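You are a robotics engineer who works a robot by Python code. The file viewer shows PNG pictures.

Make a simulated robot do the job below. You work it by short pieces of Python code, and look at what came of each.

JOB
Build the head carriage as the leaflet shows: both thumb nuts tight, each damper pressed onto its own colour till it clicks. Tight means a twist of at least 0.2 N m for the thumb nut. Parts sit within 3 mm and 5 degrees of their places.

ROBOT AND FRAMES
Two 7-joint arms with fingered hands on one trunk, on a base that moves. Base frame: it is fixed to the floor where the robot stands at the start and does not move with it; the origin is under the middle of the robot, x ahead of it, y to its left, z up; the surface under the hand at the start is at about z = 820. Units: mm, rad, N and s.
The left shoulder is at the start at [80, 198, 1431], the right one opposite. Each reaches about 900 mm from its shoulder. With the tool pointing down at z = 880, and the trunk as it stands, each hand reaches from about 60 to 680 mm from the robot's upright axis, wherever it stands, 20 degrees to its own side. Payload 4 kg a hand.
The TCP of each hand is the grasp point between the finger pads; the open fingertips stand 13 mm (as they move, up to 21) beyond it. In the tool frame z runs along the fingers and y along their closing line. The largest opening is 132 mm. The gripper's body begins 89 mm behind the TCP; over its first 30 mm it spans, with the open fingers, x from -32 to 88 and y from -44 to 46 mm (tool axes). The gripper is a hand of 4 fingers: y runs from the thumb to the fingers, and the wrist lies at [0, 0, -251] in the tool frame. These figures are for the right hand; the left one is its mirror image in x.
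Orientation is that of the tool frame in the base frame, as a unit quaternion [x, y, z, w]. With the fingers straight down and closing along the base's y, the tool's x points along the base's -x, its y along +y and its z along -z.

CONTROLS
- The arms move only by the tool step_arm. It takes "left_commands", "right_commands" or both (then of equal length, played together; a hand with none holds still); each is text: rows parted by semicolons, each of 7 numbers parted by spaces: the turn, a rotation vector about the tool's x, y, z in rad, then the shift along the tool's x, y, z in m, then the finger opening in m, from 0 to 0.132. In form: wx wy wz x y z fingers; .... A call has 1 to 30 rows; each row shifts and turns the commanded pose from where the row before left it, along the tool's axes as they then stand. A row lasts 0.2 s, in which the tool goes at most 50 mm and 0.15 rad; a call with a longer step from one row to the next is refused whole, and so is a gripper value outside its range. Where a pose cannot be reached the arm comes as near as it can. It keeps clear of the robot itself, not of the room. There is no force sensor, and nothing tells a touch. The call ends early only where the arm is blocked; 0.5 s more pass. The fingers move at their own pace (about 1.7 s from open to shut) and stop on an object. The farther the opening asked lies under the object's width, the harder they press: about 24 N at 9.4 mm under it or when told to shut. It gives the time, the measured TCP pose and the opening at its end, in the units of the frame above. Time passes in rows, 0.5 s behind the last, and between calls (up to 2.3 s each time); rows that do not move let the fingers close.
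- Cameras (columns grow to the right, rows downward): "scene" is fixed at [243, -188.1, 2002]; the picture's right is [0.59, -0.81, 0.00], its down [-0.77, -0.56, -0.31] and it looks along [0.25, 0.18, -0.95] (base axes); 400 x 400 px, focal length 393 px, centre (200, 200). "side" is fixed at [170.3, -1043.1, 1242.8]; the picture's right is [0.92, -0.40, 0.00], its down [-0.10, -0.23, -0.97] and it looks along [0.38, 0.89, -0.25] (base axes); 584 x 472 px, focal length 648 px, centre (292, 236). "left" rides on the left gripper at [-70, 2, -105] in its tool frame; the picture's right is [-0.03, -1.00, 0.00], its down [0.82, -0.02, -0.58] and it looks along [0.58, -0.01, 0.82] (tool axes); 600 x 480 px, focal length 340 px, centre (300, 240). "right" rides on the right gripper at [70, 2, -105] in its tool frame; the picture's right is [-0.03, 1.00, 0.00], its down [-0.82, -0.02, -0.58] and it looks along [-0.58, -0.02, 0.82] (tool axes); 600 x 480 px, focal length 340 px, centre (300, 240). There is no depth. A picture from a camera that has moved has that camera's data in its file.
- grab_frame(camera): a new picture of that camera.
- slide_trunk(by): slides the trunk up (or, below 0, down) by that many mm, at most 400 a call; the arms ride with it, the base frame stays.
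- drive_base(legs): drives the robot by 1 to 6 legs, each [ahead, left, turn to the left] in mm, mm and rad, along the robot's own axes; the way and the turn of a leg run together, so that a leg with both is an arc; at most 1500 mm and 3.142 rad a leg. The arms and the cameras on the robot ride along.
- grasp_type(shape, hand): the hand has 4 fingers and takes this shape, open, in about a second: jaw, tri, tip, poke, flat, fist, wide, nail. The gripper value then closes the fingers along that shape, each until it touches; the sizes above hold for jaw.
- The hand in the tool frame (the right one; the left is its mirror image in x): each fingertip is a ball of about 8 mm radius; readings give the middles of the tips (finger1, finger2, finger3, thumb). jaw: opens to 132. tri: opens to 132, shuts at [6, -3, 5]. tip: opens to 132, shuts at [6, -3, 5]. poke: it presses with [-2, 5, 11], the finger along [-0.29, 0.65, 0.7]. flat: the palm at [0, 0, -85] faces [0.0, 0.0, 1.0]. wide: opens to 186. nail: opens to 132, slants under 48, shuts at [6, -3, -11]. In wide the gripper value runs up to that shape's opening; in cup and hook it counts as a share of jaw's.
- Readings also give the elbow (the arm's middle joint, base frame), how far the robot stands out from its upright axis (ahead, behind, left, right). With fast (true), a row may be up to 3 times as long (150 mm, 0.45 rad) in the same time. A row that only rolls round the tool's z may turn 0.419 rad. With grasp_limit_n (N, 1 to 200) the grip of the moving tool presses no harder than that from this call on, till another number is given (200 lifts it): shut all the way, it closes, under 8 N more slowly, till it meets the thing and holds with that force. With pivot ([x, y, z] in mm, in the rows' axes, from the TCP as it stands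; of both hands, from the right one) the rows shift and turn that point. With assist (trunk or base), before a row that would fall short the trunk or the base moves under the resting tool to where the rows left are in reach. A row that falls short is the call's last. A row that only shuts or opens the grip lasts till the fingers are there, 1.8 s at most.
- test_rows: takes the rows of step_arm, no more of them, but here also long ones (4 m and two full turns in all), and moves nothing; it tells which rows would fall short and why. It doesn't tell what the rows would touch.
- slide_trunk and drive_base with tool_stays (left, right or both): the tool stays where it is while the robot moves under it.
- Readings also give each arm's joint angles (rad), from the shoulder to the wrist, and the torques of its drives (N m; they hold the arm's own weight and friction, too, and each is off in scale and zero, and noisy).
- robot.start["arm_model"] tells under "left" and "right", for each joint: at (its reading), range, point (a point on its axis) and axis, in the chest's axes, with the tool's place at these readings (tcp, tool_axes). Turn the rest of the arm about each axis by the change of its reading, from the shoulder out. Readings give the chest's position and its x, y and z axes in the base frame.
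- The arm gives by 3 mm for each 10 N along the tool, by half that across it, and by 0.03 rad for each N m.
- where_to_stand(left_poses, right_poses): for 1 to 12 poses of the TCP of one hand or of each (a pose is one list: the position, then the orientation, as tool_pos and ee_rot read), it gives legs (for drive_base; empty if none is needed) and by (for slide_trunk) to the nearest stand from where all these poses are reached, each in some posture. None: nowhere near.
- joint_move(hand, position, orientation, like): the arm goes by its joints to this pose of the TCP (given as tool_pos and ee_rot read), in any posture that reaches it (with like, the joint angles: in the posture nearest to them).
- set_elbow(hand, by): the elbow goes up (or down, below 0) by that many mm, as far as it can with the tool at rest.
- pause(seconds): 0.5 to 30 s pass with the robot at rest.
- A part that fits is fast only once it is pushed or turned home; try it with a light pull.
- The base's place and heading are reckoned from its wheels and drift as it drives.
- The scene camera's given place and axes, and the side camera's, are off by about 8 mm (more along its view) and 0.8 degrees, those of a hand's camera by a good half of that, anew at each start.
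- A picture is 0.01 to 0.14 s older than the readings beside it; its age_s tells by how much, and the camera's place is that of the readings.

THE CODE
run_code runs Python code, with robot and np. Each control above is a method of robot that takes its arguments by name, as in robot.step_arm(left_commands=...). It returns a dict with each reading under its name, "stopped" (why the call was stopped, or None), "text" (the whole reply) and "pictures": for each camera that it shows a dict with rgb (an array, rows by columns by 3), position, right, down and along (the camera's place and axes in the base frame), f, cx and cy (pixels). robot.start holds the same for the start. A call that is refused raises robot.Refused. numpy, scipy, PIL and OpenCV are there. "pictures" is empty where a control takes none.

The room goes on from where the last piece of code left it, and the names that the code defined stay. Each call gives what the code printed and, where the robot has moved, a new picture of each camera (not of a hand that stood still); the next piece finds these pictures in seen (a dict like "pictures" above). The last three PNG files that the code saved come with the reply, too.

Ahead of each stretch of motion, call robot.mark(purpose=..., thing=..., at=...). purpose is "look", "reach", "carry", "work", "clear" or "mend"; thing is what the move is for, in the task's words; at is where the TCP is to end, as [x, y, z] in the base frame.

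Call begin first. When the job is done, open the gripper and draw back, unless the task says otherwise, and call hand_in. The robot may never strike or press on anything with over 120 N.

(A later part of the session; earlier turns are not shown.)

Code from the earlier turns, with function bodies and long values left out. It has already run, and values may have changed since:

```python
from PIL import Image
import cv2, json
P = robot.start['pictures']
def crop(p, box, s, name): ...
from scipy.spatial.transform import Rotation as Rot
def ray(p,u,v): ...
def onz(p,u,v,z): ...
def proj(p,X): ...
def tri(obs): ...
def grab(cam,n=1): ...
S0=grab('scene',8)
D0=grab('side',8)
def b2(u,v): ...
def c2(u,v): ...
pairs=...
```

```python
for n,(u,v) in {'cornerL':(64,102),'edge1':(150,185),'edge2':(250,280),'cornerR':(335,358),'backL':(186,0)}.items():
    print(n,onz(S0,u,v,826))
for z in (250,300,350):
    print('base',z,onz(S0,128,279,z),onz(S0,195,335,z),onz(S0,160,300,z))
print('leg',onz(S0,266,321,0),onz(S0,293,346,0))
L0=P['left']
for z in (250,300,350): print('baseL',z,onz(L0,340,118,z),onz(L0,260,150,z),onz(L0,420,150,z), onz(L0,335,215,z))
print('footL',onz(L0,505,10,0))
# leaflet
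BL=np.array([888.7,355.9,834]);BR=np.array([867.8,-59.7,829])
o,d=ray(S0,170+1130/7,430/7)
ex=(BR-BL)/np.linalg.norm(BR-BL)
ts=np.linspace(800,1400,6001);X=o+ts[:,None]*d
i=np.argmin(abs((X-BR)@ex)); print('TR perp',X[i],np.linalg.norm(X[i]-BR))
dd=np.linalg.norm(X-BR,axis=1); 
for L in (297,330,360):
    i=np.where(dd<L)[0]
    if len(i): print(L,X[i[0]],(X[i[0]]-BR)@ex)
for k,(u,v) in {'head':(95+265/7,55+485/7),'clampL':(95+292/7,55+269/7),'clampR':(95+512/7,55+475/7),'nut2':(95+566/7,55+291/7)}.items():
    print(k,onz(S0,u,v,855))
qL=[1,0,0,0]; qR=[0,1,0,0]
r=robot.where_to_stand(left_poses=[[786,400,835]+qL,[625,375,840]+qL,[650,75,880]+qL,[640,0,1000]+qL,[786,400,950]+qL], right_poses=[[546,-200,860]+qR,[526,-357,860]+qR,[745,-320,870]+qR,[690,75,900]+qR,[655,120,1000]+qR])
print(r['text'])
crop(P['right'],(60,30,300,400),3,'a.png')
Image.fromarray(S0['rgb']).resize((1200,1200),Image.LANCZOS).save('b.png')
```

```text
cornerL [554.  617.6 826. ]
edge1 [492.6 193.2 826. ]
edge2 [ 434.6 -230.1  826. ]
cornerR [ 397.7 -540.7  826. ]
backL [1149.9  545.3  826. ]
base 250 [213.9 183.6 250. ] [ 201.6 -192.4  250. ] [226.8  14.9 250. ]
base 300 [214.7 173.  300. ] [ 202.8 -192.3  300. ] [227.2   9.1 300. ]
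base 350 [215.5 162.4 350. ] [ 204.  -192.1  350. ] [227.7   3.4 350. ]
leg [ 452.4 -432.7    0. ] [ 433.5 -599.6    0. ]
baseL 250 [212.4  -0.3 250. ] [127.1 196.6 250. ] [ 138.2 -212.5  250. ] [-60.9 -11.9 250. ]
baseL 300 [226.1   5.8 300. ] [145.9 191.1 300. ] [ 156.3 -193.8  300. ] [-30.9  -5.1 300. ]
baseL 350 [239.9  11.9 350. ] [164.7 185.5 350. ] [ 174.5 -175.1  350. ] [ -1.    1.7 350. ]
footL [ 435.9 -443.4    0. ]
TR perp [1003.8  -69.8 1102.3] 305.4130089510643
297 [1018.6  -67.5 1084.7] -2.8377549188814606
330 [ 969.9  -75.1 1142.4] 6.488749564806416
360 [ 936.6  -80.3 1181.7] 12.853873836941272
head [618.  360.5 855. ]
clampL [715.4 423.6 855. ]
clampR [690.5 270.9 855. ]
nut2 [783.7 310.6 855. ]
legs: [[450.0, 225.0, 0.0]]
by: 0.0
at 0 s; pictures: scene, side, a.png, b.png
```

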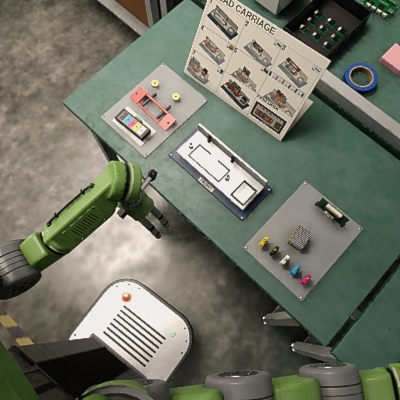

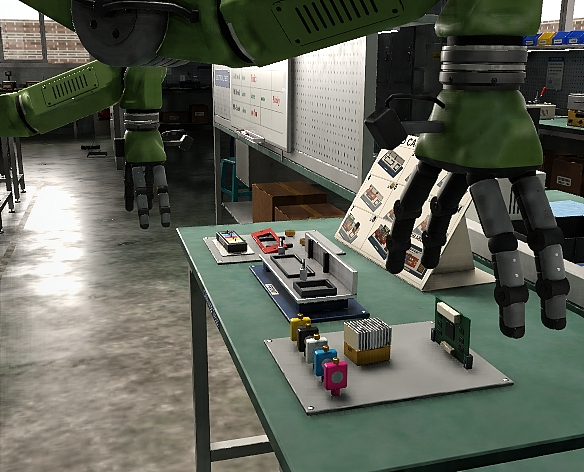

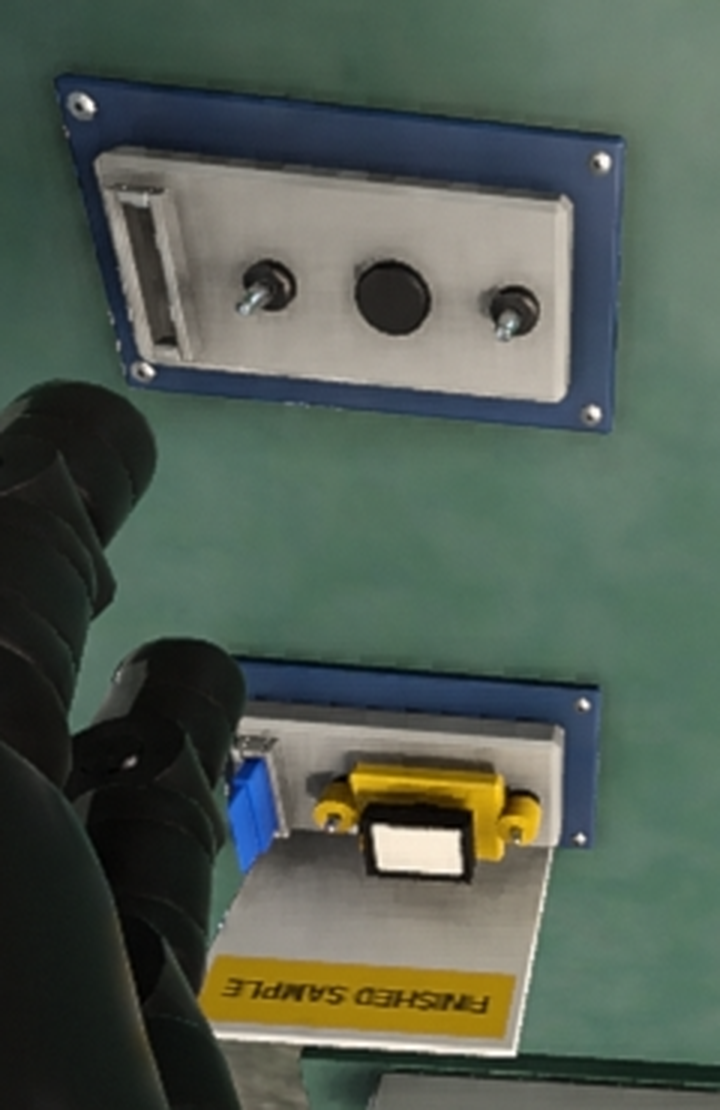

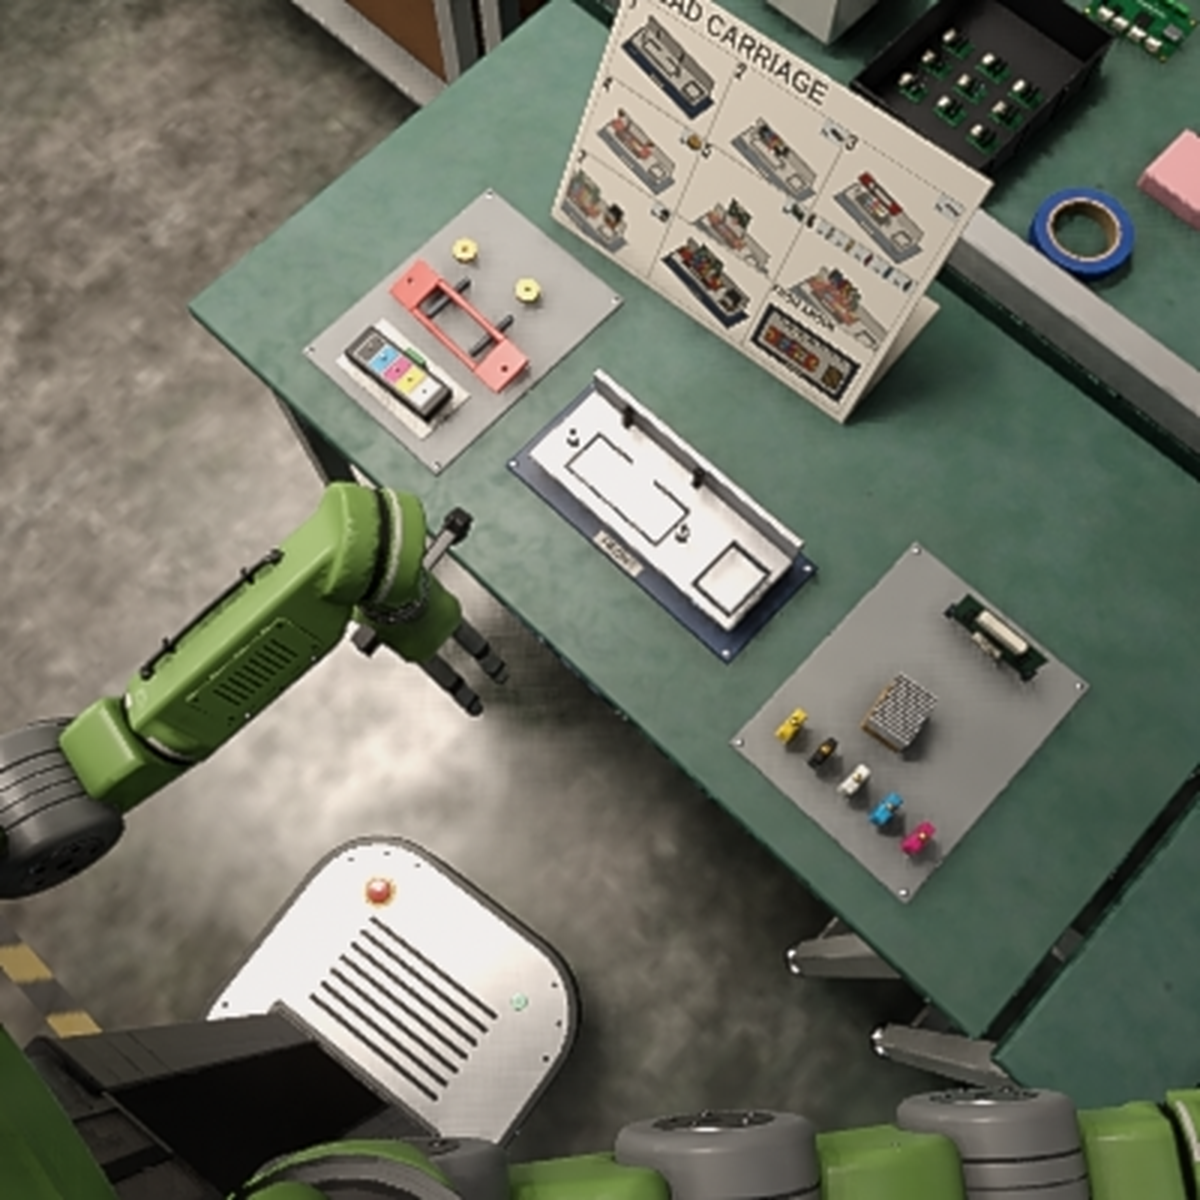

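```python
from scipy.optimize import least_squares
AM=robot.start['arm_model']
def fk_chest(hand,q,pts=False):
    m=AM[hand]; R=np.eye(3); t=np.zeros(3); out=[]
    for i in range(7):
        a=np.array(m['axis'][i]);a=a/np.linalg.norm(a);p=np.array(m['point'][i])
        out.append(R@p+t)
        Ri=Rot.from_rotvec(a*(q[i]-m['at'][i])).as_matrix()
        t=R@(p-Ri@p)+t; R=R@Ri
    T=R@np.array(m['tcp'])+t; O=R@np.array(m['tool_axes']).T
    return (T,O,out) if pts else (T,O)
def ik(hand,pos,Rm,chest,q0,yaw=0):
    Rc=Rot.from_rotvec([0,0,yaw]).as_matrix()
    p=Rc.T@(np.array(pos)-chest); Rt=Rc.T@Rm
    lo,hi=np.array(AM[hand]['range']).T
    def f(q):
        T,O=fk_chest(hand,q)
        return np.r_[T-p,300*Rot.from_matrix(O@Rt.T).as_rotvec(),0.3*(q-q0)]
    s=least_squares(f,np.clip(q0,lo+0.051,hi-0.051),bounds=(lo+0.05,hi-0.05))
    return s.x,np.linalg.norm(s.fun[:6])
def Rdown(yaw,tilt=0):
    # yaw: tool yaw about base z from the orientation [0,1,0,0]
    return Rot.from_rotvec([0,0,yaw]).as_matrix()@np.diag([-1.,1,-1])
np.set_printoptions(precision=2,suppress=True,linewidth=160)
qL0=np.array(AM['left']['at']);qR0=np.array(AM['right']['at'])
qL1=qL0.copy();qL1[6]+=np.pi
tl=[[786,400,835],[783,310,835],[618,360,840],[703,347,845],[650,75,870],[639,0,890],[658,150,890],[639,0,1000],[500,300,1000]]
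tr=[[546,-200,860],[526,-357,860],[625,-280,860],[745,-320,870],[690,75,900],[655,120,900],[655,120,1000],[635,-60,880],[480,-300,1000]]
for bx,by,dz in [(200,30,-100),(200,30,-200),(250,40,-100),(250,40,-150),(300,40,-100),(300,40,0)]:
    ch=np.array([bx+2,by,1431+dz]); print(bx,by,dz)
    for t in tl:
        q,e=ik('left',t,Rdown(np.pi-0.12),ch,qL1); print('  L',t,q,round(e,1))
    for t in tr:
        q,e=ik('right',t,Rdown(-0.12),ch,qR0); print('  R',t,q,round(e,1))
```

```text
200 30 -100
  L [786, 400, 835] [0.32 0.45 0.46 0.71 2.48 1.99 0.47] 0.0
  L [783, 310, 835] [0.16 0.31 0.56 0.8  2.44 2.06 0.6 ] 0.0
  L [618, 360, 840] [ 0.37 -0.4   0.99  1.22  2.32  2.27  0.26] 0.0
  L [703, 347, 845] [ 0.27 -0.06  0.83  1.01  2.35  2.23  0.39] 0.0
  L [650, 75, 870] [-0.4  -0.21  0.91  1.19  2.22  2.41  0.93] 0.0
  L [639, 0, 890] [-0.57 -0.1   0.89  1.13  2.17  2.48  1.05] 0.0
  L [658, 150, 890] [-0.21 -0.31  1.04  1.19  2.17  2.49  0.68] 0.0
  L [639, 0, 1000] [-0.57 -0.19  1.42  0.82  1.9   2.8   0.78] 0.0
  L [500, 300, 1000] [ 0.31 -1.1   1.52  1.67  1.89  2.81 -0.11] 23.5
  R [546, -200, 860] [ 0.13 -0.31  0.29  2.07  1.89  2.81  0.31] 0.0
  R [526, -357, 860] [ 0.66 -0.18  0.28  1.94  1.89  2.81 -0.22] 0.0
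  R [625, -280, 860] [0.32 0.11 0.03 1.91 1.89 2.81 0.12] 0.0
  R [745, -320, 870] [ 0.32  0.58 -0.18  1.52  2.17  2.48  0.4 ] 0.0
  R [690, 75, 900] [-0.53  0.55 -0.15  1.63  1.94  2.76  1.02] 0.0
  R [655, 120, 900] [-0.65  0.54 -0.15  1.65  1.92  2.78  1.12] 0.0
  R [655, 120, 1000] [-0.65  0.08  1.16  0.81  1.89  2.81  1.09] 0.0
  R [635, -60, 880] [-0.29 -0.09  0.48  1.65  1.89  2.81  0.73] 0.0
  R [480, -300, 1000] [ 0.59 -1.1   1.59  1.58  1.89  2.81 -0.15] 17.4
200 30 -200
  L [786, 400, 835] [0.32 0.39 0.73 0.73 2.26 2.36 0.25] 0.0
  L [783, 310, 835] [0.16 0.26 0.83 0.8  2.21 2.43 0.36] 0.0
  L [618, 360, 840] [ 0.37 -0.54  1.43  1.07  2.1   2.57  0.05] 0.0
  L [703, 347, 845] [ 0.27 -0.13  1.2   0.88  2.11  2.56  0.15] 0.0
  L [650, 75, 870] [-0.4  -0.32  1.37  0.97  1.96  2.73  0.67] 0.0
  L [639, 0, 890] [-0.57 -0.18  1.36  0.86  1.91  2.79  0.79] 0.0
  L [658, 150, 890] [-0.21 -0.43  1.56  0.9   1.95  2.74  0.47] 0.0
  L [639, 0, 1000] [-0.57  0.03  1.61  0.43  1.89  2.81  0.77] 43.4
  L [500, 300, 1000] [ 0.31 -1.1   1.61  1.72  1.89  2.81 -0.11] 92.8
  R [546, -200, 860] [ 0.13 -0.93  1.45  1.52  1.89  2.81  0.31] 0.0
  R [526, -357, 860] [ 0.66 -0.73  1.44  1.33  1.89  2.81 -0.22] 0.0
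  R [625, -280, 860] [ 0.32 -0.47  1.35  1.16  1.89  2.81  0.12] 0.0
  R [745, -320, 870] [0.32 0.24 0.78 1.02 1.89 2.81 0.12] 0.0
  R [690, 75, 900] [-0.53  0.11  1.13  0.81  1.89  2.81  0.97] 0.0
  R [655, 120, 900] [-0.65  0.08  1.16  0.81  1.89  2.81  1.09] 0.0
  R [655, 120, 1000] [-0.65  0.2   1.61  0.24  1.89  2.81  1.09] 4.3
  R [635, -60, 880] [-0.29 -0.48  1.49  1.04  1.89  2.81  0.73] 0.0
  R [480, -300, 1000] [ 0.59  1.76 -0.4   0.08  1.89  2.81 -0.15] 309.3
250 40 -100
  L [786, 400, 835] [0.34 0.17 0.67 0.87 2.41 2.12 0.39] 0.0
  L [783, 310, 835] [0.15 0.05 0.73 0.96 2.38 2.17 0.54] 0.0
  L [618, 360, 840] [ 0.4  -0.61  1.04  1.37  2.32  2.27  0.23] 0.0
  L [703, 347, 845] [ 0.28 -0.29  0.95  1.15  2.31  2.28  0.34] 0.0
  L [650, 75, 870] [-0.47 -0.38  0.97  1.32  2.19  2.45  0.98] 0.0
  L [639, 0, 890] [-0.66 -0.25  0.95  1.24  2.13  2.53  1.1 ] 0.0
  L [658, 150, 890] [-0.27 -0.51  1.11  1.34  2.14  2.52  0.72] 0.0
  L [639, 0, 1000] [-0.66 -0.4   1.56  0.88  1.89  2.81  0.86] 0.0
  L [500, 300, 1000] [ 0.34 -1.1   1.11  2.12  1.89  2.81 -0.14] 40.5
  R [546, -200, 860] [ 0.2  -0.37  0.12  2.29  1.89  2.81  0.24] 0.0
  R [526, -357, 860] [ 0.8  -0.28  0.31  2.02  1.89  2.81 -0.36] 0.0
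  R [625, -280, 860] [ 0.4  -0.14  0.27  1.92  1.89  2.81  0.04] 0.0
  R [745, -320, 870] [ 0.38  0.43 -0.14  1.7   2.04  2.65  0.21] 0.0
  R [690, 75, 900] [-0.57  0.11  0.46  1.47  1.89  2.81  1.01] 0.0
  R [655, 120, 900] [-0.7   0.1   0.47  1.47  1.89  2.81  1.14] 0.0
  R [655, 120, 1000] [-0.7  -0.19  1.41  0.83  1.89  2.81  1.14] 0.0
  R [635, -60, 880] [-0.3  -0.32  0.63  1.74  1.89  2.81  0.74] 0.0
  R [480, -300, 1000] [ 0.77 -1.1   1.34  1.88  1.89  2.81 -0.33] 32.9
250 40 -150
  L [786, 400, 835] [0.34 0.13 0.81 0.88 2.3  2.3  0.27] 0.0
  L [783, 310, 835] [0.15 0.01 0.88 0.96 2.26 2.35 0.42] 0.0
  L [618, 360, 840] [ 0.39 -0.69  1.24  1.34  2.2   2.44  0.12] 0.0
  L [703, 347, 845] [ 0.28 -0.34  1.14  1.11  2.19  2.45  0.22] 0.0
  L [650, 75, 870] [-0.47 -0.45  1.19  1.25  2.04  2.64  0.83] 0.0
  L [639, 0, 890] [-0.66 -0.31  1.19  1.13  1.98  2.71  0.95] 0.0
  L [658, 150, 890] [-0.27 -0.6   1.37  1.23  2.02  2.66  0.6 ] 0.0
  L [639, 0, 1000] [-0.66 -0.36  1.61  0.86  1.89  2.81  0.86] 31.5
  L [500, 300, 1000] [ 0.34 -1.1   1.08  2.24  1.89  2.81 -0.14] 76.5
  R [546, -200, 860] [ 0.2  -0.81  0.93  1.93  1.89  2.81  0.24] 0.0
  R [526, -357, 860] [ 0.8  -0.64  1.01  1.68  1.89  2.81 -0.36] 0.0
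  R [625, -280, 860] [ 0.4  -0.49  0.99  1.55  1.89  2.81  0.04] 0.0
  R [745, -320, 870] [0.38 0.13 0.6  1.32 1.89 2.81 0.06] 0.0
  R [690, 75, 900] [-0.57 -0.1   1.03  1.12  1.89  2.81  1.01] 0.0
  R [655, 120, 900] [-0.7  -0.1   1.03  1.12  1.89  2.81  1.14] 0.0
  R [655, 120, 1000] [-0.7  -0.16  1.61  0.61  1.89  2.81  1.14] 11.8
  R [635, -60, 880] [-0.3  -0.58  1.18  1.45  1.89  2.81  0.74] 0.0
  R [480, -300, 1000] [ 0.77 -1.1   1.38  1.91  1.89  2.81 -0.33] 69.1
300 40 -100
  L [786, 400, 835] [ 0.38 -0.06  0.82  1.    2.37  2.19  0.3 ] 0.0
  L [783, 310, 835] [ 0.17 -0.18  0.86  1.1   2.34  2.23  0.48] 0.0
  L [618, 360, 840] [ 0.47 -0.78  1.05  1.52  2.33  2.25  0.18] 0.0
  L [703, 347, 845] [ 0.32 -0.49  1.02  1.29  2.3   2.29  0.29] 0.0
  L [650, 75, 870] [-0.55 -0.55  0.99  1.47  2.18  2.48  1.03] 0.0
  L [639, 0, 890] [-0.75 -0.41  1.    1.37  2.1   2.57  1.15] 0.0
  L [658, 150, 890] [-0.31 -0.7   1.13  1.51  2.14  2.52  0.76] 0.0
  L [639, 0, 1000] [-0.75 -0.61  1.61  1.06  1.89  2.81  0.95] 7.6
  L [500, 300, 1000] [ 0.46 -1.1   0.78  2.47  1.89  2.81 -0.26] 42.2
  R [546, -200, 860] [ 0.26 -0.43 -0.08  2.52  2.    2.69  0.29] 0.0
  R [526, -357, 860] [ 0.94 -0.37  0.28  2.13  1.9   2.8  -0.49] 0.0
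  R [625, -280, 860] [ 0.47 -0.3   0.3   2.04  1.89  2.81 -0.03] 0.0
  R [745, -320, 870] [ 0.42  0.24 -0.02  1.82  1.89  2.81  0.02] 0.0
  R [690, 75, 900] [-0.64 -0.13  0.7   1.48  1.89  2.81  1.08] 0.0
  R [655, 120, 900] [-0.78 -0.12  0.69  1.48  1.89  2.81  1.23] 0.0
  R [655, 120, 1000] [-0.78 -0.41  1.57  0.89  1.89  2.81  1.23] 0.0
  R [635, -60, 880] [-0.36 -0.48  0.65  1.88  1.89  2.81  0.8 ] 0.0
  R [480, -300, 1000] [ 0.96 -1.1   1.08  2.16  1.89  2.81 -0.52] 40.8
300 40 0
  L [786, 400, 835] [0.38 0.06 0.54 0.89 2.58 1.8  0.51] 0.0
  L [783, 310, 835] [ 0.17 -0.06  0.6   0.98  2.56  1.84  0.7 ] 0.0
  L [618, 360, 840] [ 0.47 -0.63  0.79  1.39  2.54  1.87  0.38] 0.0
  L [703, 347, 845] [ 0.32 -0.37  0.74  1.2   2.52  1.92  0.51] 0.0
  L [650, 75, 870] [-0.55 -0.45  0.75  1.37  2.46  2.04  1.31] 0.0
  L [639, 0, 890] [-0.75 -0.33  0.74  1.31  2.41  2.13  1.46] 0.0
  L [658, 150, 890] [-0.31 -0.57  0.82  1.46  2.42  2.11  1.04] 0.0
  L [639, 0, 1000] [-0.75 -0.42  1.05  1.35  2.06  2.62  1.12] 0.0
  L [500, 300, 1000] [ 0.46 -1.1   0.8   2.21  2.18  2.46  0.03] 0.0
  R [546, -200, 860] [ 0.26 -0.38 -0.27  2.31  2.46  2.04  0.74] 0.0
  R [526, -357, 860] [ 0.94 -0.15 -0.26  2.14  2.39  2.16 -0.  ] 0.0
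  R [625, -280, 860] [ 0.47 -0.07 -0.25  2.07  2.38  2.17  0.46] 0.0
  R [745, -320, 870] [ 0.42  0.3  -0.25  1.69  2.39  2.16  0.51] 0.0
  R [690, 75, 900] [-0.64  0.25 -0.21  1.81  2.27  2.35  1.46] 0.0
  R [655, 120, 900] [-0.79  0.26 -0.21  1.8   2.28  2.34  1.61] 0.0
  R [655, 120, 1000] [-0.78 -0.12  0.69  1.48  1.89  2.81  1.23] 0.0
  R [635, -60, 880] [-0.36 -0.09 -0.23  2.12  2.32  2.28  1.22] 0.0
  R [480, -300, 1000] [ 0.96 -0.8   0.65  2.2   1.89  2.81 -0.52] 0.0
at 0 s; pictures: none, as the robot has not moved
```

```python
for bx,by,dz in [(270,40,0),(270,40,-40)]:
    ch=np.array([bx+2,by,1431+dz]); print(bx,by,dz)
    for t in tl[:2]+tl[5:8]:
        q,e=ik('left',t,Rdown(np.pi-0.12),ch,qL1); print('  L',t,q,round(e,1))
    for t in tr[:4]+tr[5:7]:
        q,e=ik('right',t,Rdown(-0.12),ch,qR0); print('  R',t,q,round(e,1))
LOG=[]
ST={}
def upd(r):
    for k,v in r.items():
        if k not in('pictures','text'): ST[k]=v
    LOG.append({k:v for k,v in r.items() if k!='pictures'})
    return r
upd(robot.start)
robot.mark(purpose='reach',thing='print head',at=[644,140,987])
r=upd(robot.drive_base(legs=[[270,40,0]]))
print(r['text'])
```

```text
270 40 0
  L [786, 400, 835] [0.35 0.2  0.46 0.8  2.6  1.76 0.56] 0.0
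  L [783, 310, 835] [0.16 0.08 0.53 0.89 2.58 1.8  0.73] 0.0
  L [639, 0, 890] [-0.69 -0.24  0.72  1.23  2.42  2.11  1.42] 0.0
  L [658, 150, 890] [-0.28 -0.47  0.81  1.37  2.41  2.12  1.01] 0.0
  L [639, 0, 1000] [-0.69 -0.33  1.02  1.28  2.08  2.59  1.09] 0.0
  R [546, -200, 860] [ 0.22 -0.29 -0.26  2.25  2.43  2.1   0.75] 0.0
  R [526, -357, 860] [ 0.85 -0.09 -0.25  2.09  2.38  2.17  0.08] 0.0
  R [625, -280, 860] [ 0.42  0.   -0.25  1.99  2.38  2.18  0.5 ] 0.0
  R [745, -320, 870] [ 0.39  0.39 -0.26  1.58  2.42  2.12  0.57] 0.0
  R [655, 120, 900] [-0.73  0.32 -0.22  1.72  2.3   2.31  1.58] 0.0
  R [655, 120, 1000] [-0.73  0.01  0.57  1.47  1.89  2.81  1.18] 0.0
270 40 -40
  L [786, 400, 835] [0.35 0.14 0.57 0.87 2.52 1.92 0.48] 0.0
  L [783, 310, 835] [0.16 0.02 0.63 0.96 2.5  1.96 0.65] 0.0
  L [639, 0, 890] [-0.69 -0.27  0.8   1.28  2.31  2.29  1.31] 0.0
  L [658, 150, 890] [-0.28 -0.51  0.91  1.41  2.31  2.28  0.9 ] 0.0
  L [639, 0, 1000] [-0.69 -0.39  1.23  1.18  1.97  2.73  0.97] 0.0
  R [546, -200, 860] [ 0.22 -0.3  -0.22  2.35  2.29  2.31  0.62] 0.0
  R [526, -357, 860] [ 0.85 -0.1  -0.21  2.18  2.23  2.4  -0.07] 0.0
  R [625, -280, 860] [ 0.42 -0.   -0.2   2.09  2.23  2.41  0.35] 0.0
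  R [745, -320, 870] [ 0.39  0.38 -0.22  1.67  2.28  2.33  0.44] 0.0
  R [655, 120, 900] [-0.73  0.33 -0.18  1.8   2.12  2.55  1.41] 0.0
  R [655, 120, 1000] [-0.73 -0.16  1.02  1.19  1.89  2.81  1.17] 0.0
clock: 2.8
left_tool_pos: [642.2, 142.1, 986.7]
left_ee_rot: [0.001, 1.0, 0.001, -0.003]
left_gripper_width: 132.0
left_shape: jaw
left_fingertips: [[-18.6, 74.5, 5.0], [18.1, 74.3, 4.7], [17.8, -74.2, 5.5], [-17.9, -74.2, 5.2]]
left_joint angles: [-0.311, -0.621, 1.094, 1.473, 2.131, 2.534, -2.271]
left_joint torques: [-0.4, 5.33, 10.44, 6.95, -0.06, 0.06, 0.12]
left_elbow: [357.3, 233.1, 1160.8]
right_tool_pos: [746.2, -628.6, 1082.8]
right_ee_rot: [0.001, 1.0, 0.001, -0.002]
right_gripper_width: 131.8
right_shape: jaw
right_fingertips: [[18.3, 74.3, 5.4], [-17.9, 73.9, 5.4], [-17.1, -73.6, 5.6], [17.9, -74.0, 5.6]]
right_joint angles: [0.867, 1.162, -0.213, 0.876, 2.297, 2.306, -0.141]
right_joint torques: [-0.24, 24.07, 20.07, 7.27, -0.06, 0.18, -0.18]
right_elbow: [545.7, -393.6, 1295.9]
trunk travel left (down, up): [-840.0, 0.0]
robot x, y, heading: [261.3, 44.3, -0.003]
stands out: [538.0, 275.0, 294.0, 752.0]
chest position: [270.2, 39.0, 1431.3]
chest axes: [[1.0, -0.0025, -0.0033], [0.0025, 1.0, 0.0016], [0.0033, -0.0016, 1.0]]
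at 3 s; pictures: scene, right, left, side
```

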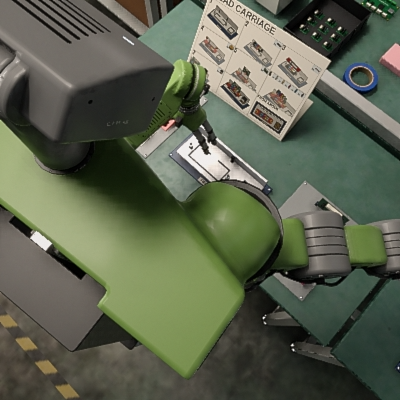

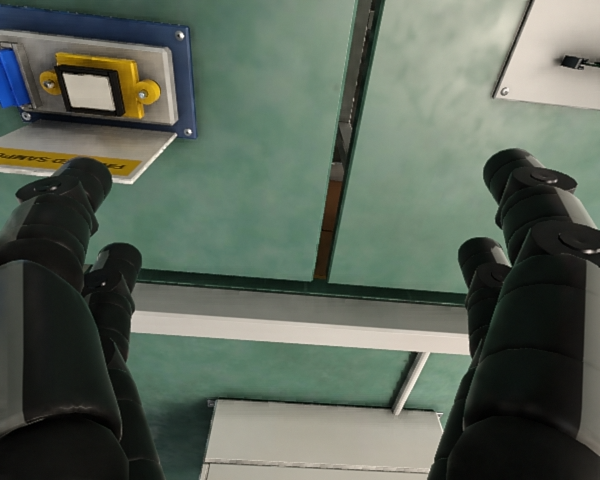

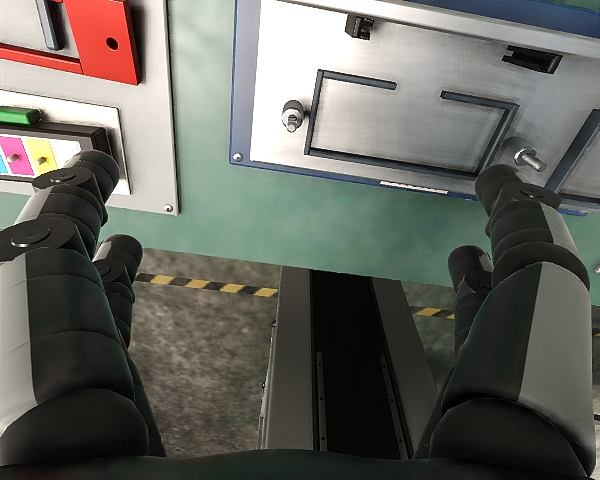

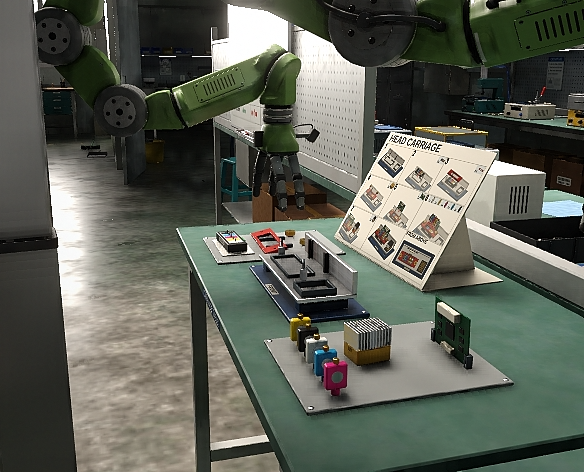

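```python
V={}
def snap(name,cam,n=4):
    p=grab(cam,n)
    if cam in('left','right'):
        p['tcp']=np.array(ST[cam+'_tool_pos'],float); p['quat']=np.array(ST[cam+'_ee_rot'],float); p['hand']=cam
        p['q']=np.array(ST[cam+'_joint angles']); p['tips']=np.array(ST[cam+'_fingertips'])
    V[name]=p; return p
snap('L0','left',6); snap('R0','right',4); D1=snap('D1','side',10)
crop(V['L0'],(200,0,600,240),3.5,'a.png')
crop(D1,(330,120,510,300),7,'b.png')
TR=np.array([1003.8,-69.8,1102.3]); TL=BL+TR-BR
def rect(p,c,W=1400,H=1000):
    src=proj(p,np.array(c)).astype(np.float32)-0.5
    M=cv2.getPerspectiveTransform(src,np.float32([[0,0],[W,0],[W,H],[0,H]]))
    return cv2.warpPerspective(p['rgb'],M,(W,H),flags=cv2.INTER_CUBIC)
Image.fromarray(rect(S0,[TL,TR,BR,BL])).save('c.png')
print({k:v for k,v in V['L0'].items() if k!='rgb'})
```

```text
{'position': array([ 712.3,  142.9, 1091.4]), 'right': array([ 0.02, -1.  , -0.  ]), 'down': array([-0.81, -0.02,  0.58]), 'along': array([-0.58, -0.01, -0.81]), 'f': 339.9, 'cx': 300.0, 'cy': 240.0, 'age_s': 0.035, 'tcp': array([642.2, 142.1, 986.7]), 'quat': array([ 0.,  1.,  0., -0.]), 'hand': 'left', 'q': array([-0.31, -0.62,  1.09,  1.47,  2.13,  2.53, -2.27]), 'tips': array([[-18.6,  74.5,   5. ],
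       [ 18.1,  74.3,   4.7],
       [ 17.8, -74.2,   5.5],
       [-17.9, -74.2,   5.2]])}
at 3 s; pictures: a.png, b.png, c.png
```

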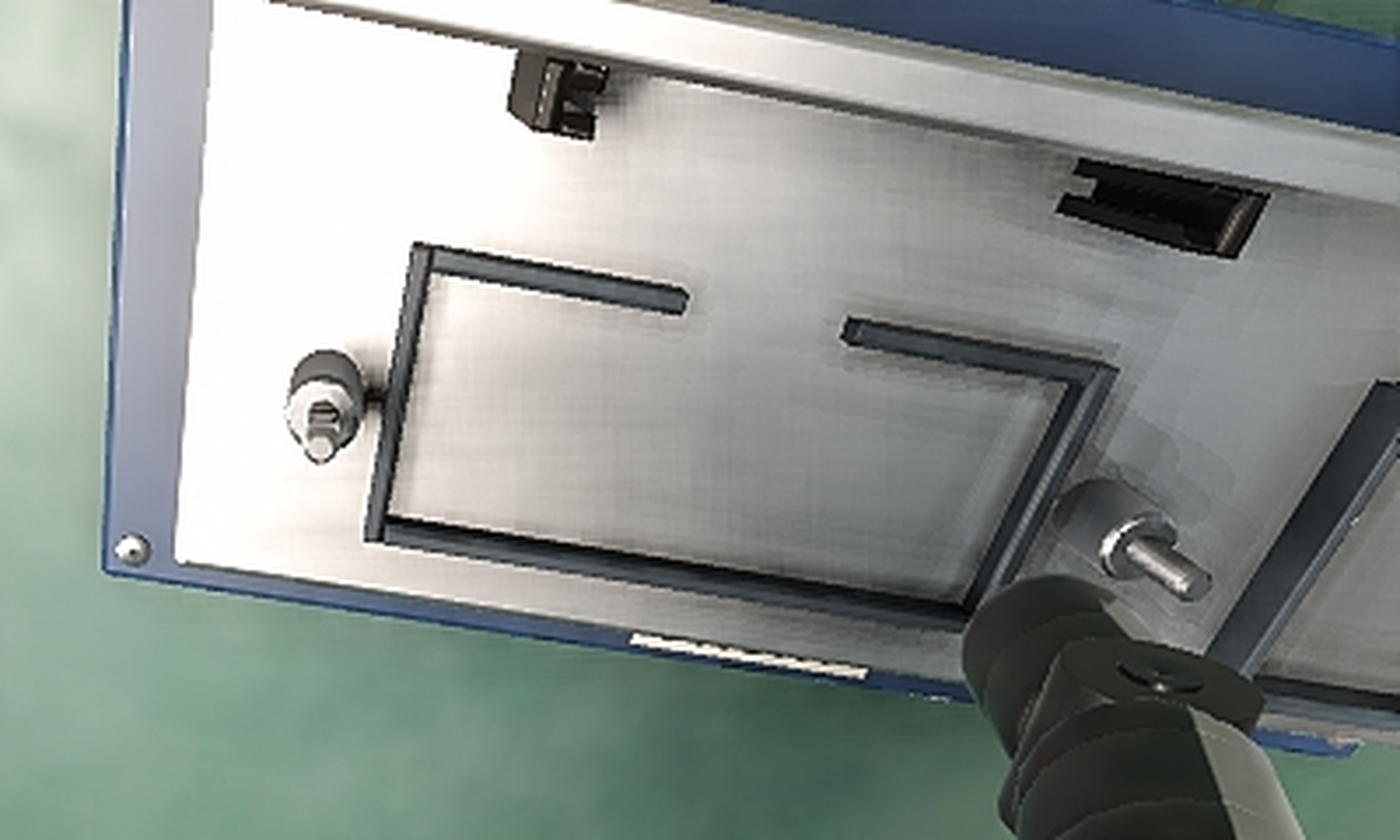

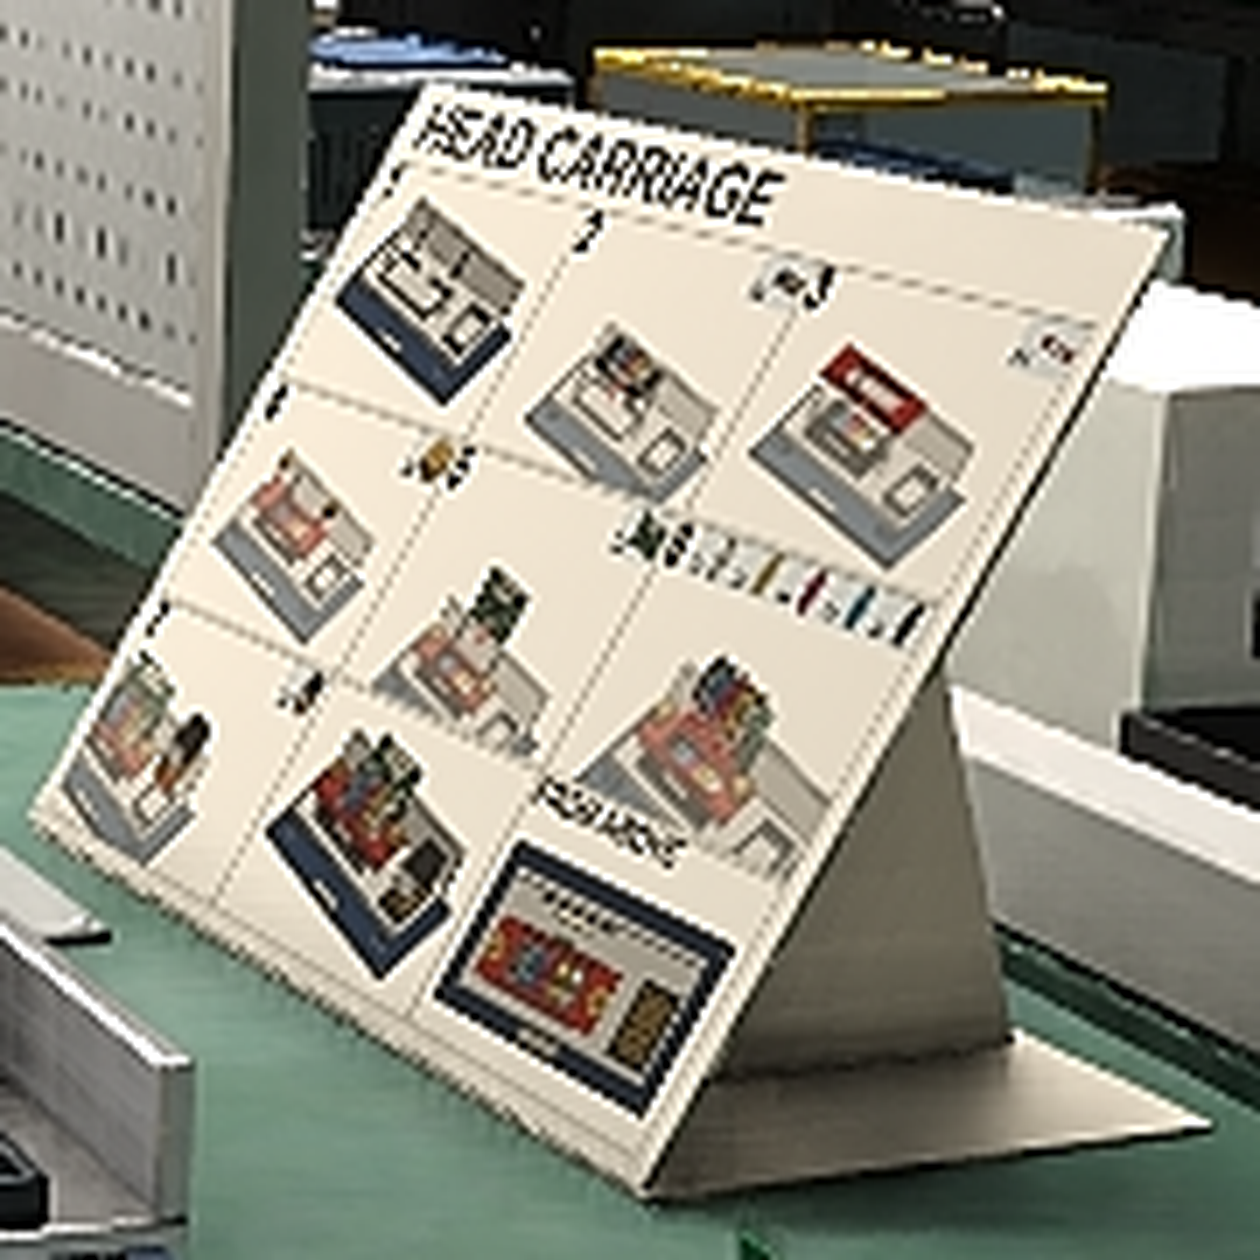

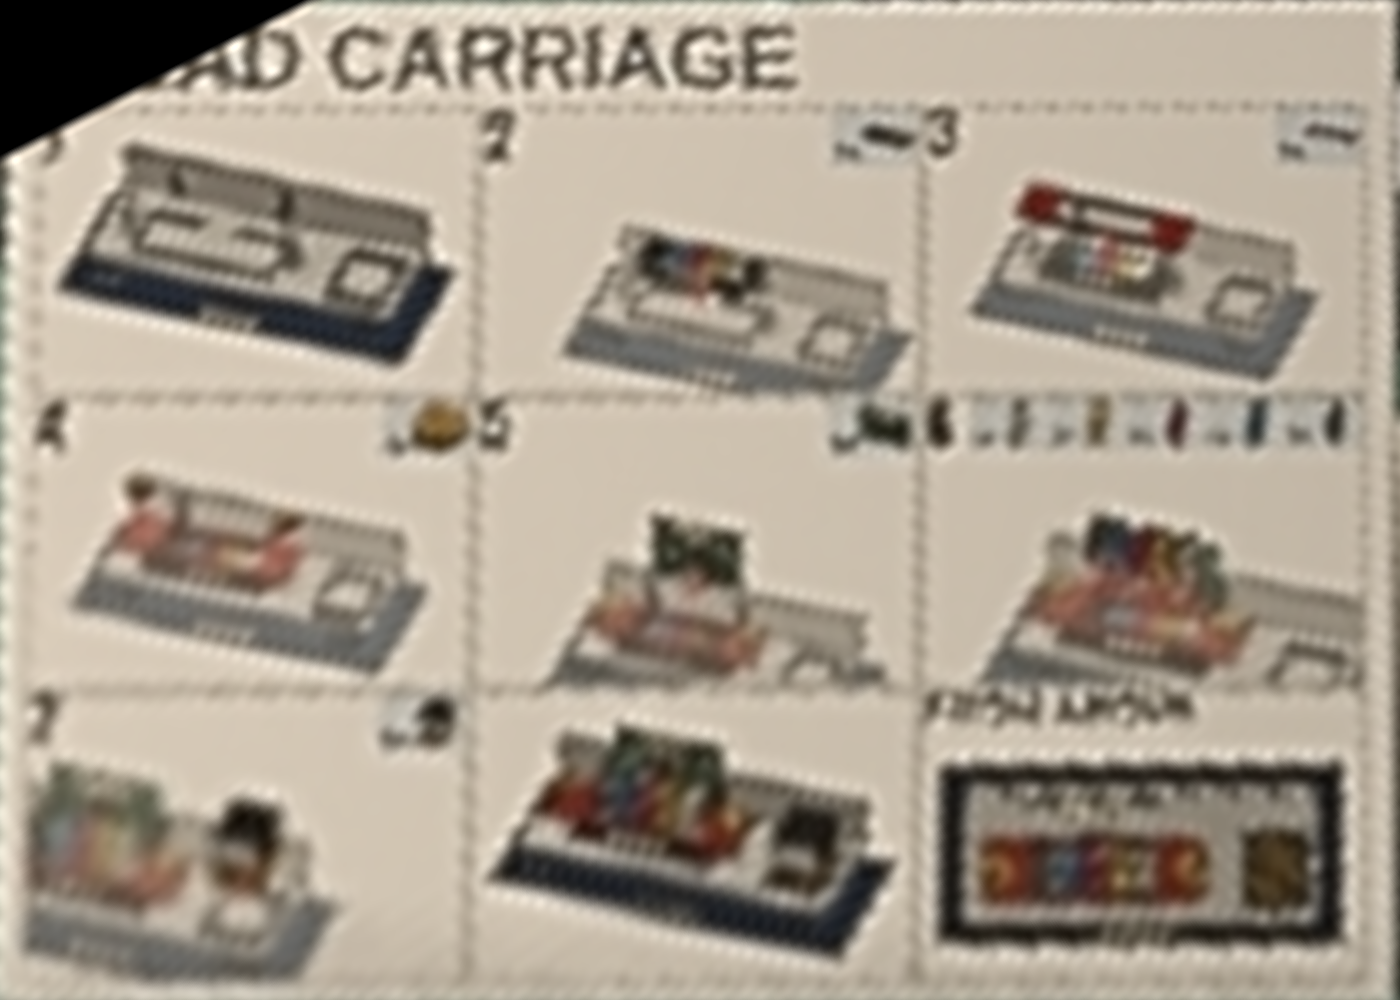

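```python
from scipy.spatial.transform import Slerp
from scipy.interpolate import PchipInterpolator
CMD={}
def sync(h):
    CMD[h]=[np.array(ST[h+'_tool_pos'],float),Rot.from_quat(ST[h+'_ee_rot']).as_matrix(),CMD[h][2] if h in CMD else 132.0]
sync('left');sync('right')
def seg_poses(p0,R0,g0,wps,v=40,w=0.14,ease=True,blend=25):
    """wps: list of (pos,R,grip). returns dense poses along a rounded path"""
    Ps=[p0];Rs=[R0];Gs=[g0]
    for wp in wps:
        Ps.append(np.array(wp[0],float) if wp[0] is not None else Ps[-1]);Rs.append(wp[1] if wp[1] is not None else Rs[-1]);Gs.append(wp[2] if len(wp)>2 and wp[2] is not None else Gs[-1])
    vs=[(wp[3] if len(wp)>3 else v) for wp in wps]
    d=[max(np.linalg.norm(Ps[i+1]-Ps[i])/vs[i],Rot.from_matrix(Rs[i].T@Rs[i+1]).magnitude()/w,1e-3) for i in range(len(wps))]
    s=np.r_[0,np.cumsum(d)]
    tot=s[-1]
    # time law with soft start and stop
    ta=min(1.5,tot) if ease else 0
    n=max(1,int(np.ceil(tot+ta)))
    tt=np.linspace(0,n,n*50+1); vel=np.minimum(1,np.minimum(tt,n-tt)/ta) if ease else np.ones_like(tt)
    cs=np.r_[0,np.cumsum((vel[1:]+vel[:-1])/2)];cs*=tot/cs[-1]
    ss=cs[50::50]
    sl=Slerp(s,Rot.from_matrix(np.array(Rs)))
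    Pa=np.array(Ps)
    def at(x): return np.array([np.interp(x,s,Pa[:,k]) for k in range(3)])
    out=[]
    for x in ss:
        x=min(x,tot); h=min(0.8,x,tot-x)
        p=np.mean([at(y) for y in np.linspace(x-h,x+h,9)],0) if blend else at(x)
        out.append((p,sl(x).as_matrix(),float(np.interp(x,s,Gs))))
    return out
def to_rows(h,poses):
    p,R,g=CMD[h];rows=[]
    for (p1,R1,g1) in poses:
        w=Rot.from_matrix(R.T@R1).as_rotvec();t=R.T@(p1-p)/1000
        rows.append('%.6f %.6f %.6f %.6f %.6f %.6f %.4f'%(*w,*t,g1/1000));p,R=p1,R1
    return rows
def report(h,r):
    p=np.array(r[h+'_tool_pos']);R=Rot.from_quat(r[h+'_ee_rot']).as_matrix()
    print(h,'t',r['clock'],'pos',p,'err',p-CMD[h][0],'roterr(mrad)',1000*Rot.from_matrix(R@CMD[h][1].T).as_rotvec().round(4),'grip',r[h+'_gripper_width'],'stopped',r['stopped'])
    print('   q',r[h+'_joint angles'],'tau',r[h+'_joint torques'],'chest z',r['chest position'][2])
def play(h,poses,test=False,**kw):
    rows=to_rows(h,poses)
    if test:
        for i in range(0,len(rows),30):
            if i==0: print(robot.test_rows(**{h+'_commands':';'.join(rows[:30])})['text'])
        print(len(rows),'rows'); return
    for i in range(0,len(rows),30):
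        r=upd(robot.step_arm(**{h+'_commands':';'.join(rows[i:i+30])},**kw))
        CMD[h]=list(poses[min(i+29,len(rows)-1)])
        if r['stopped']:
            print('STOPPED',r['text']); report(h,r); sync(h); return r
    report(h,r); return r
def go(h,wps,test=False,v=40,w=0.14,ease=True,blend=25,**kw):
    return play(h,seg_poses(*CMD[h],wps,v,w,ease,blend),test,**kw)
def b7(u,v): return (95+u/7,55+v/7)
hc=[onz(S0,*b7(*q),856) for q in [(140,437),(203,377),(390,527),(330,590)]]
print(np.array(hc),np.mean(hc,0))
d=(hc[0]-hc[3]+hc[1]-hc[2])/2; print(np.linalg.norm(d),np.arctan2(-d[0],d[1]))
go('left',[([612,358,945],Rdown(-0.13),132)],test=True)
print(ik('left',[618,360,850],Rdown(-0.13),np.array(ST['chest position']),np.array(ST['left_joint angles'])))
```

```text
[[602.43 423.16 856.  ]
 [644.52 419.83 856.  ]
 [635.2  299.5  856.  ]
 [593.58 301.59 856.  ]] [618.93 361.02 856.  ]
121.29208782062209 -0.07501954415065827
every row is in reach
left fingertips at the last pose, as now bent (base frame): [[637.0, 430.0, 940.0], [602.0, 434.0, 940.0], [583.0, 288.0, 940.0], [618.0, 283.0, 940.0]]
8 rows
(array([ 0.42, -0.54,  0.8 ,  1.32,  2.52,  1.93, -2.75]), np.float64(0.0006747757352320088))
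at 3 s; pictures: scene, side
```

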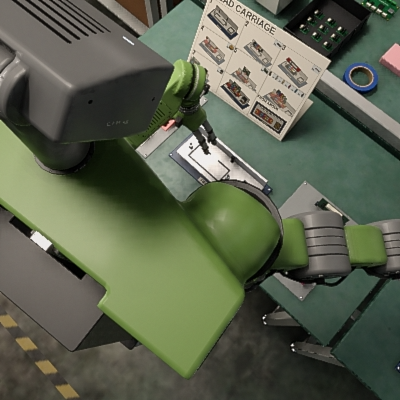

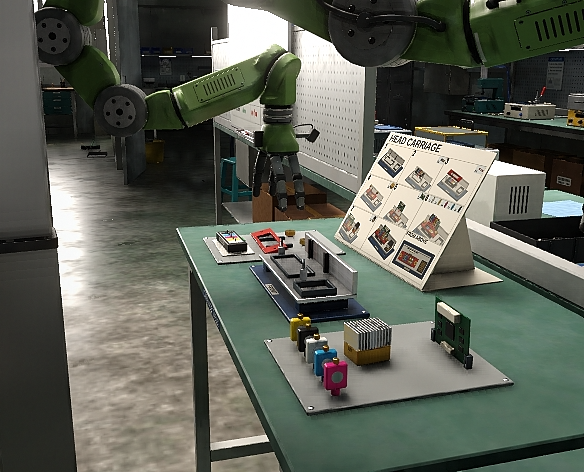

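```python
robot.mark(purpose='reach',thing='print head',at=[619,361,850])
go('left',[([655,352,970],Rdown(-0.10),132)])
snap('L1','left',6)
crop(V['L1'],(100,0,500,300),3.5,'a.png')
```

```text
left t 5.3 pos [652.3 352.7 971.2] err [-2.7  0.7  1.2] roterr(mrad) [-4.3 -5.8 -2. ] grip 132.0 stopped None
   q [0.368, -0.609, 1.157, 1.318, 2.262, 2.367, -2.925] tau [0.32, 6.07, 10.89, 7.04, 0.1, -0.03, 0.08] chest z 1430.2
at 5 s; pictures: scene, left, side, a.png
```

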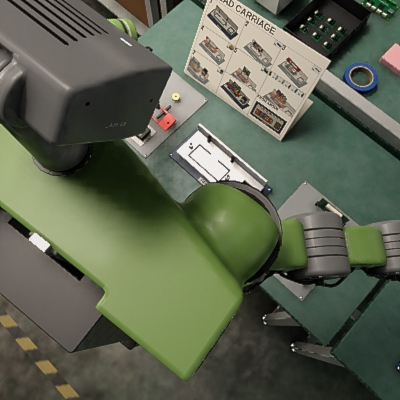

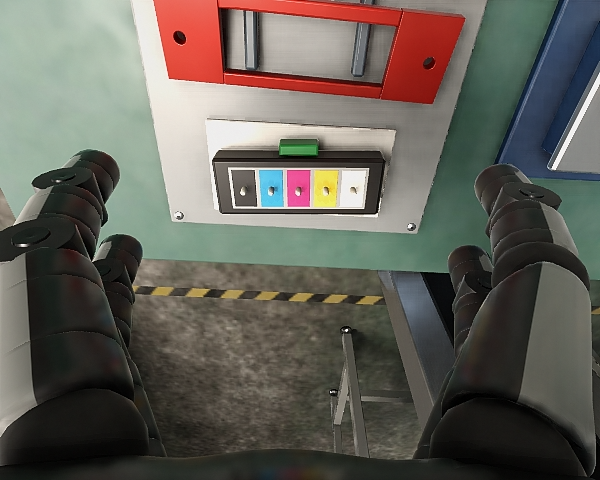

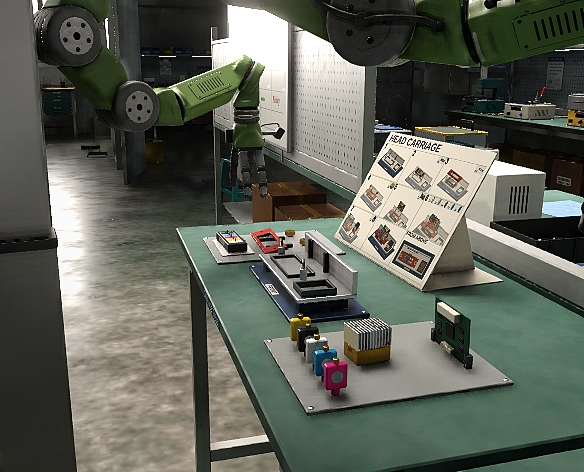

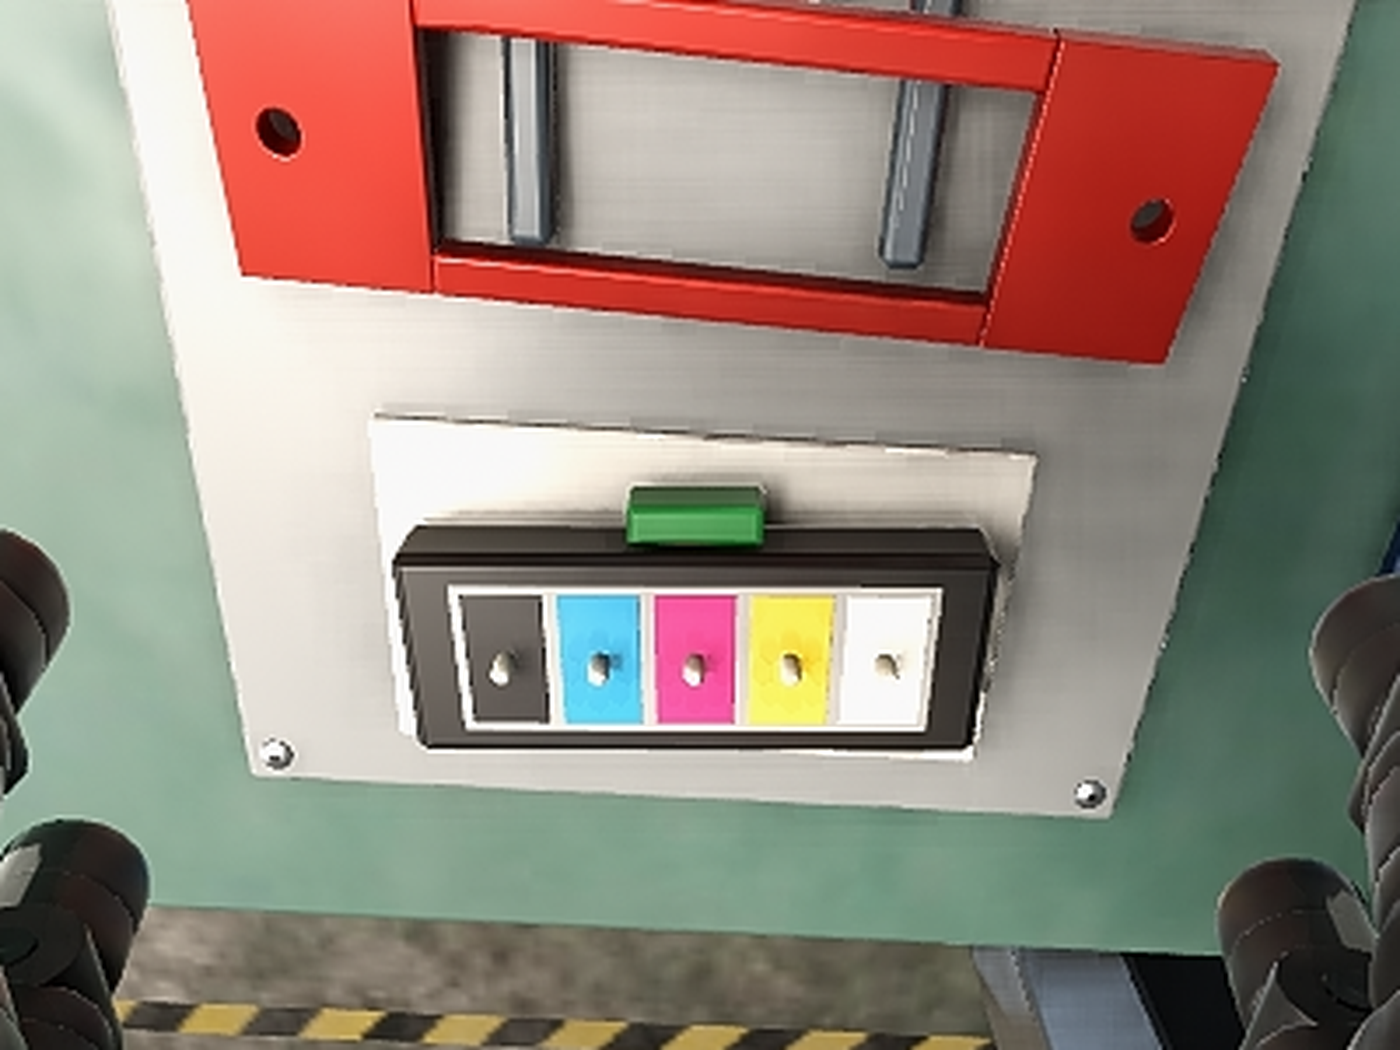

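```python
from PIL import ImageDraw
def gcrop(p,box,s,name=None,step=10,marks=None,lines=None,gamma=1.0):
    a=p['rgb']
    if gamma!=1: a=(255*(a/255.)**gamma).astype(np.uint8)
    im=Image.fromarray(a).crop(box); im=im.resize((int(im.width*s),int(im.height*s)),Image.BICUBIC)
    d=ImageDraw.Draw(im)
    if step:
        for u in range(int(np.ceil(box[0]/step))*step,box[2],step):
            x=(u-box[0])*s; d.line([(x,0),(x,8)],fill=(255,255,0)); d.text((x+2,8),str(u),fill=(255,255,0))
        for v in range(int(np.ceil(box[1]/step))*step,box[3],step):
            y=(v-box[1])*s; d.line([(0,y),(8,y)],fill=(255,255,0)); d.text((10,y-4),str(v),fill=(255,255,0))
    if marks is not None:
        for u,v in marks:
            x=(u-box[0])*s;y=(v-box[1])*s; d.line([(x-6,y),(x+6,y)],fill=(0,255,0));d.line([(x,y-6),(x,y+6)],fill=(0,255,0))
    if lines is not None:
        for L in lines:
            d.line([((u-box[0])*s,(v-box[1])*s) for u,v in L],fill=(0,255,0))
    if name: im.save(name)
    return im
def montage(ims,name,cols=None):
    cols=cols or len(ims); w=max(i.width for i in ims);h=max(i.height for i in ims);rows=(len(ims)+cols-1)//cols
    M=Image.new('RGB',(w*cols,h*rows))
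    for k,i in enumerate(ims): M.paste(i,((k%cols)*w,(k//cols)*h))
    M.save(name)
gcrop(V['L0'],(0,0,200,230),6,'a.png')
gcrop(V['L1'],(280,0,500,240),6,'b.png')
```

```text
at 5 s; pictures: a.png, b.png
```

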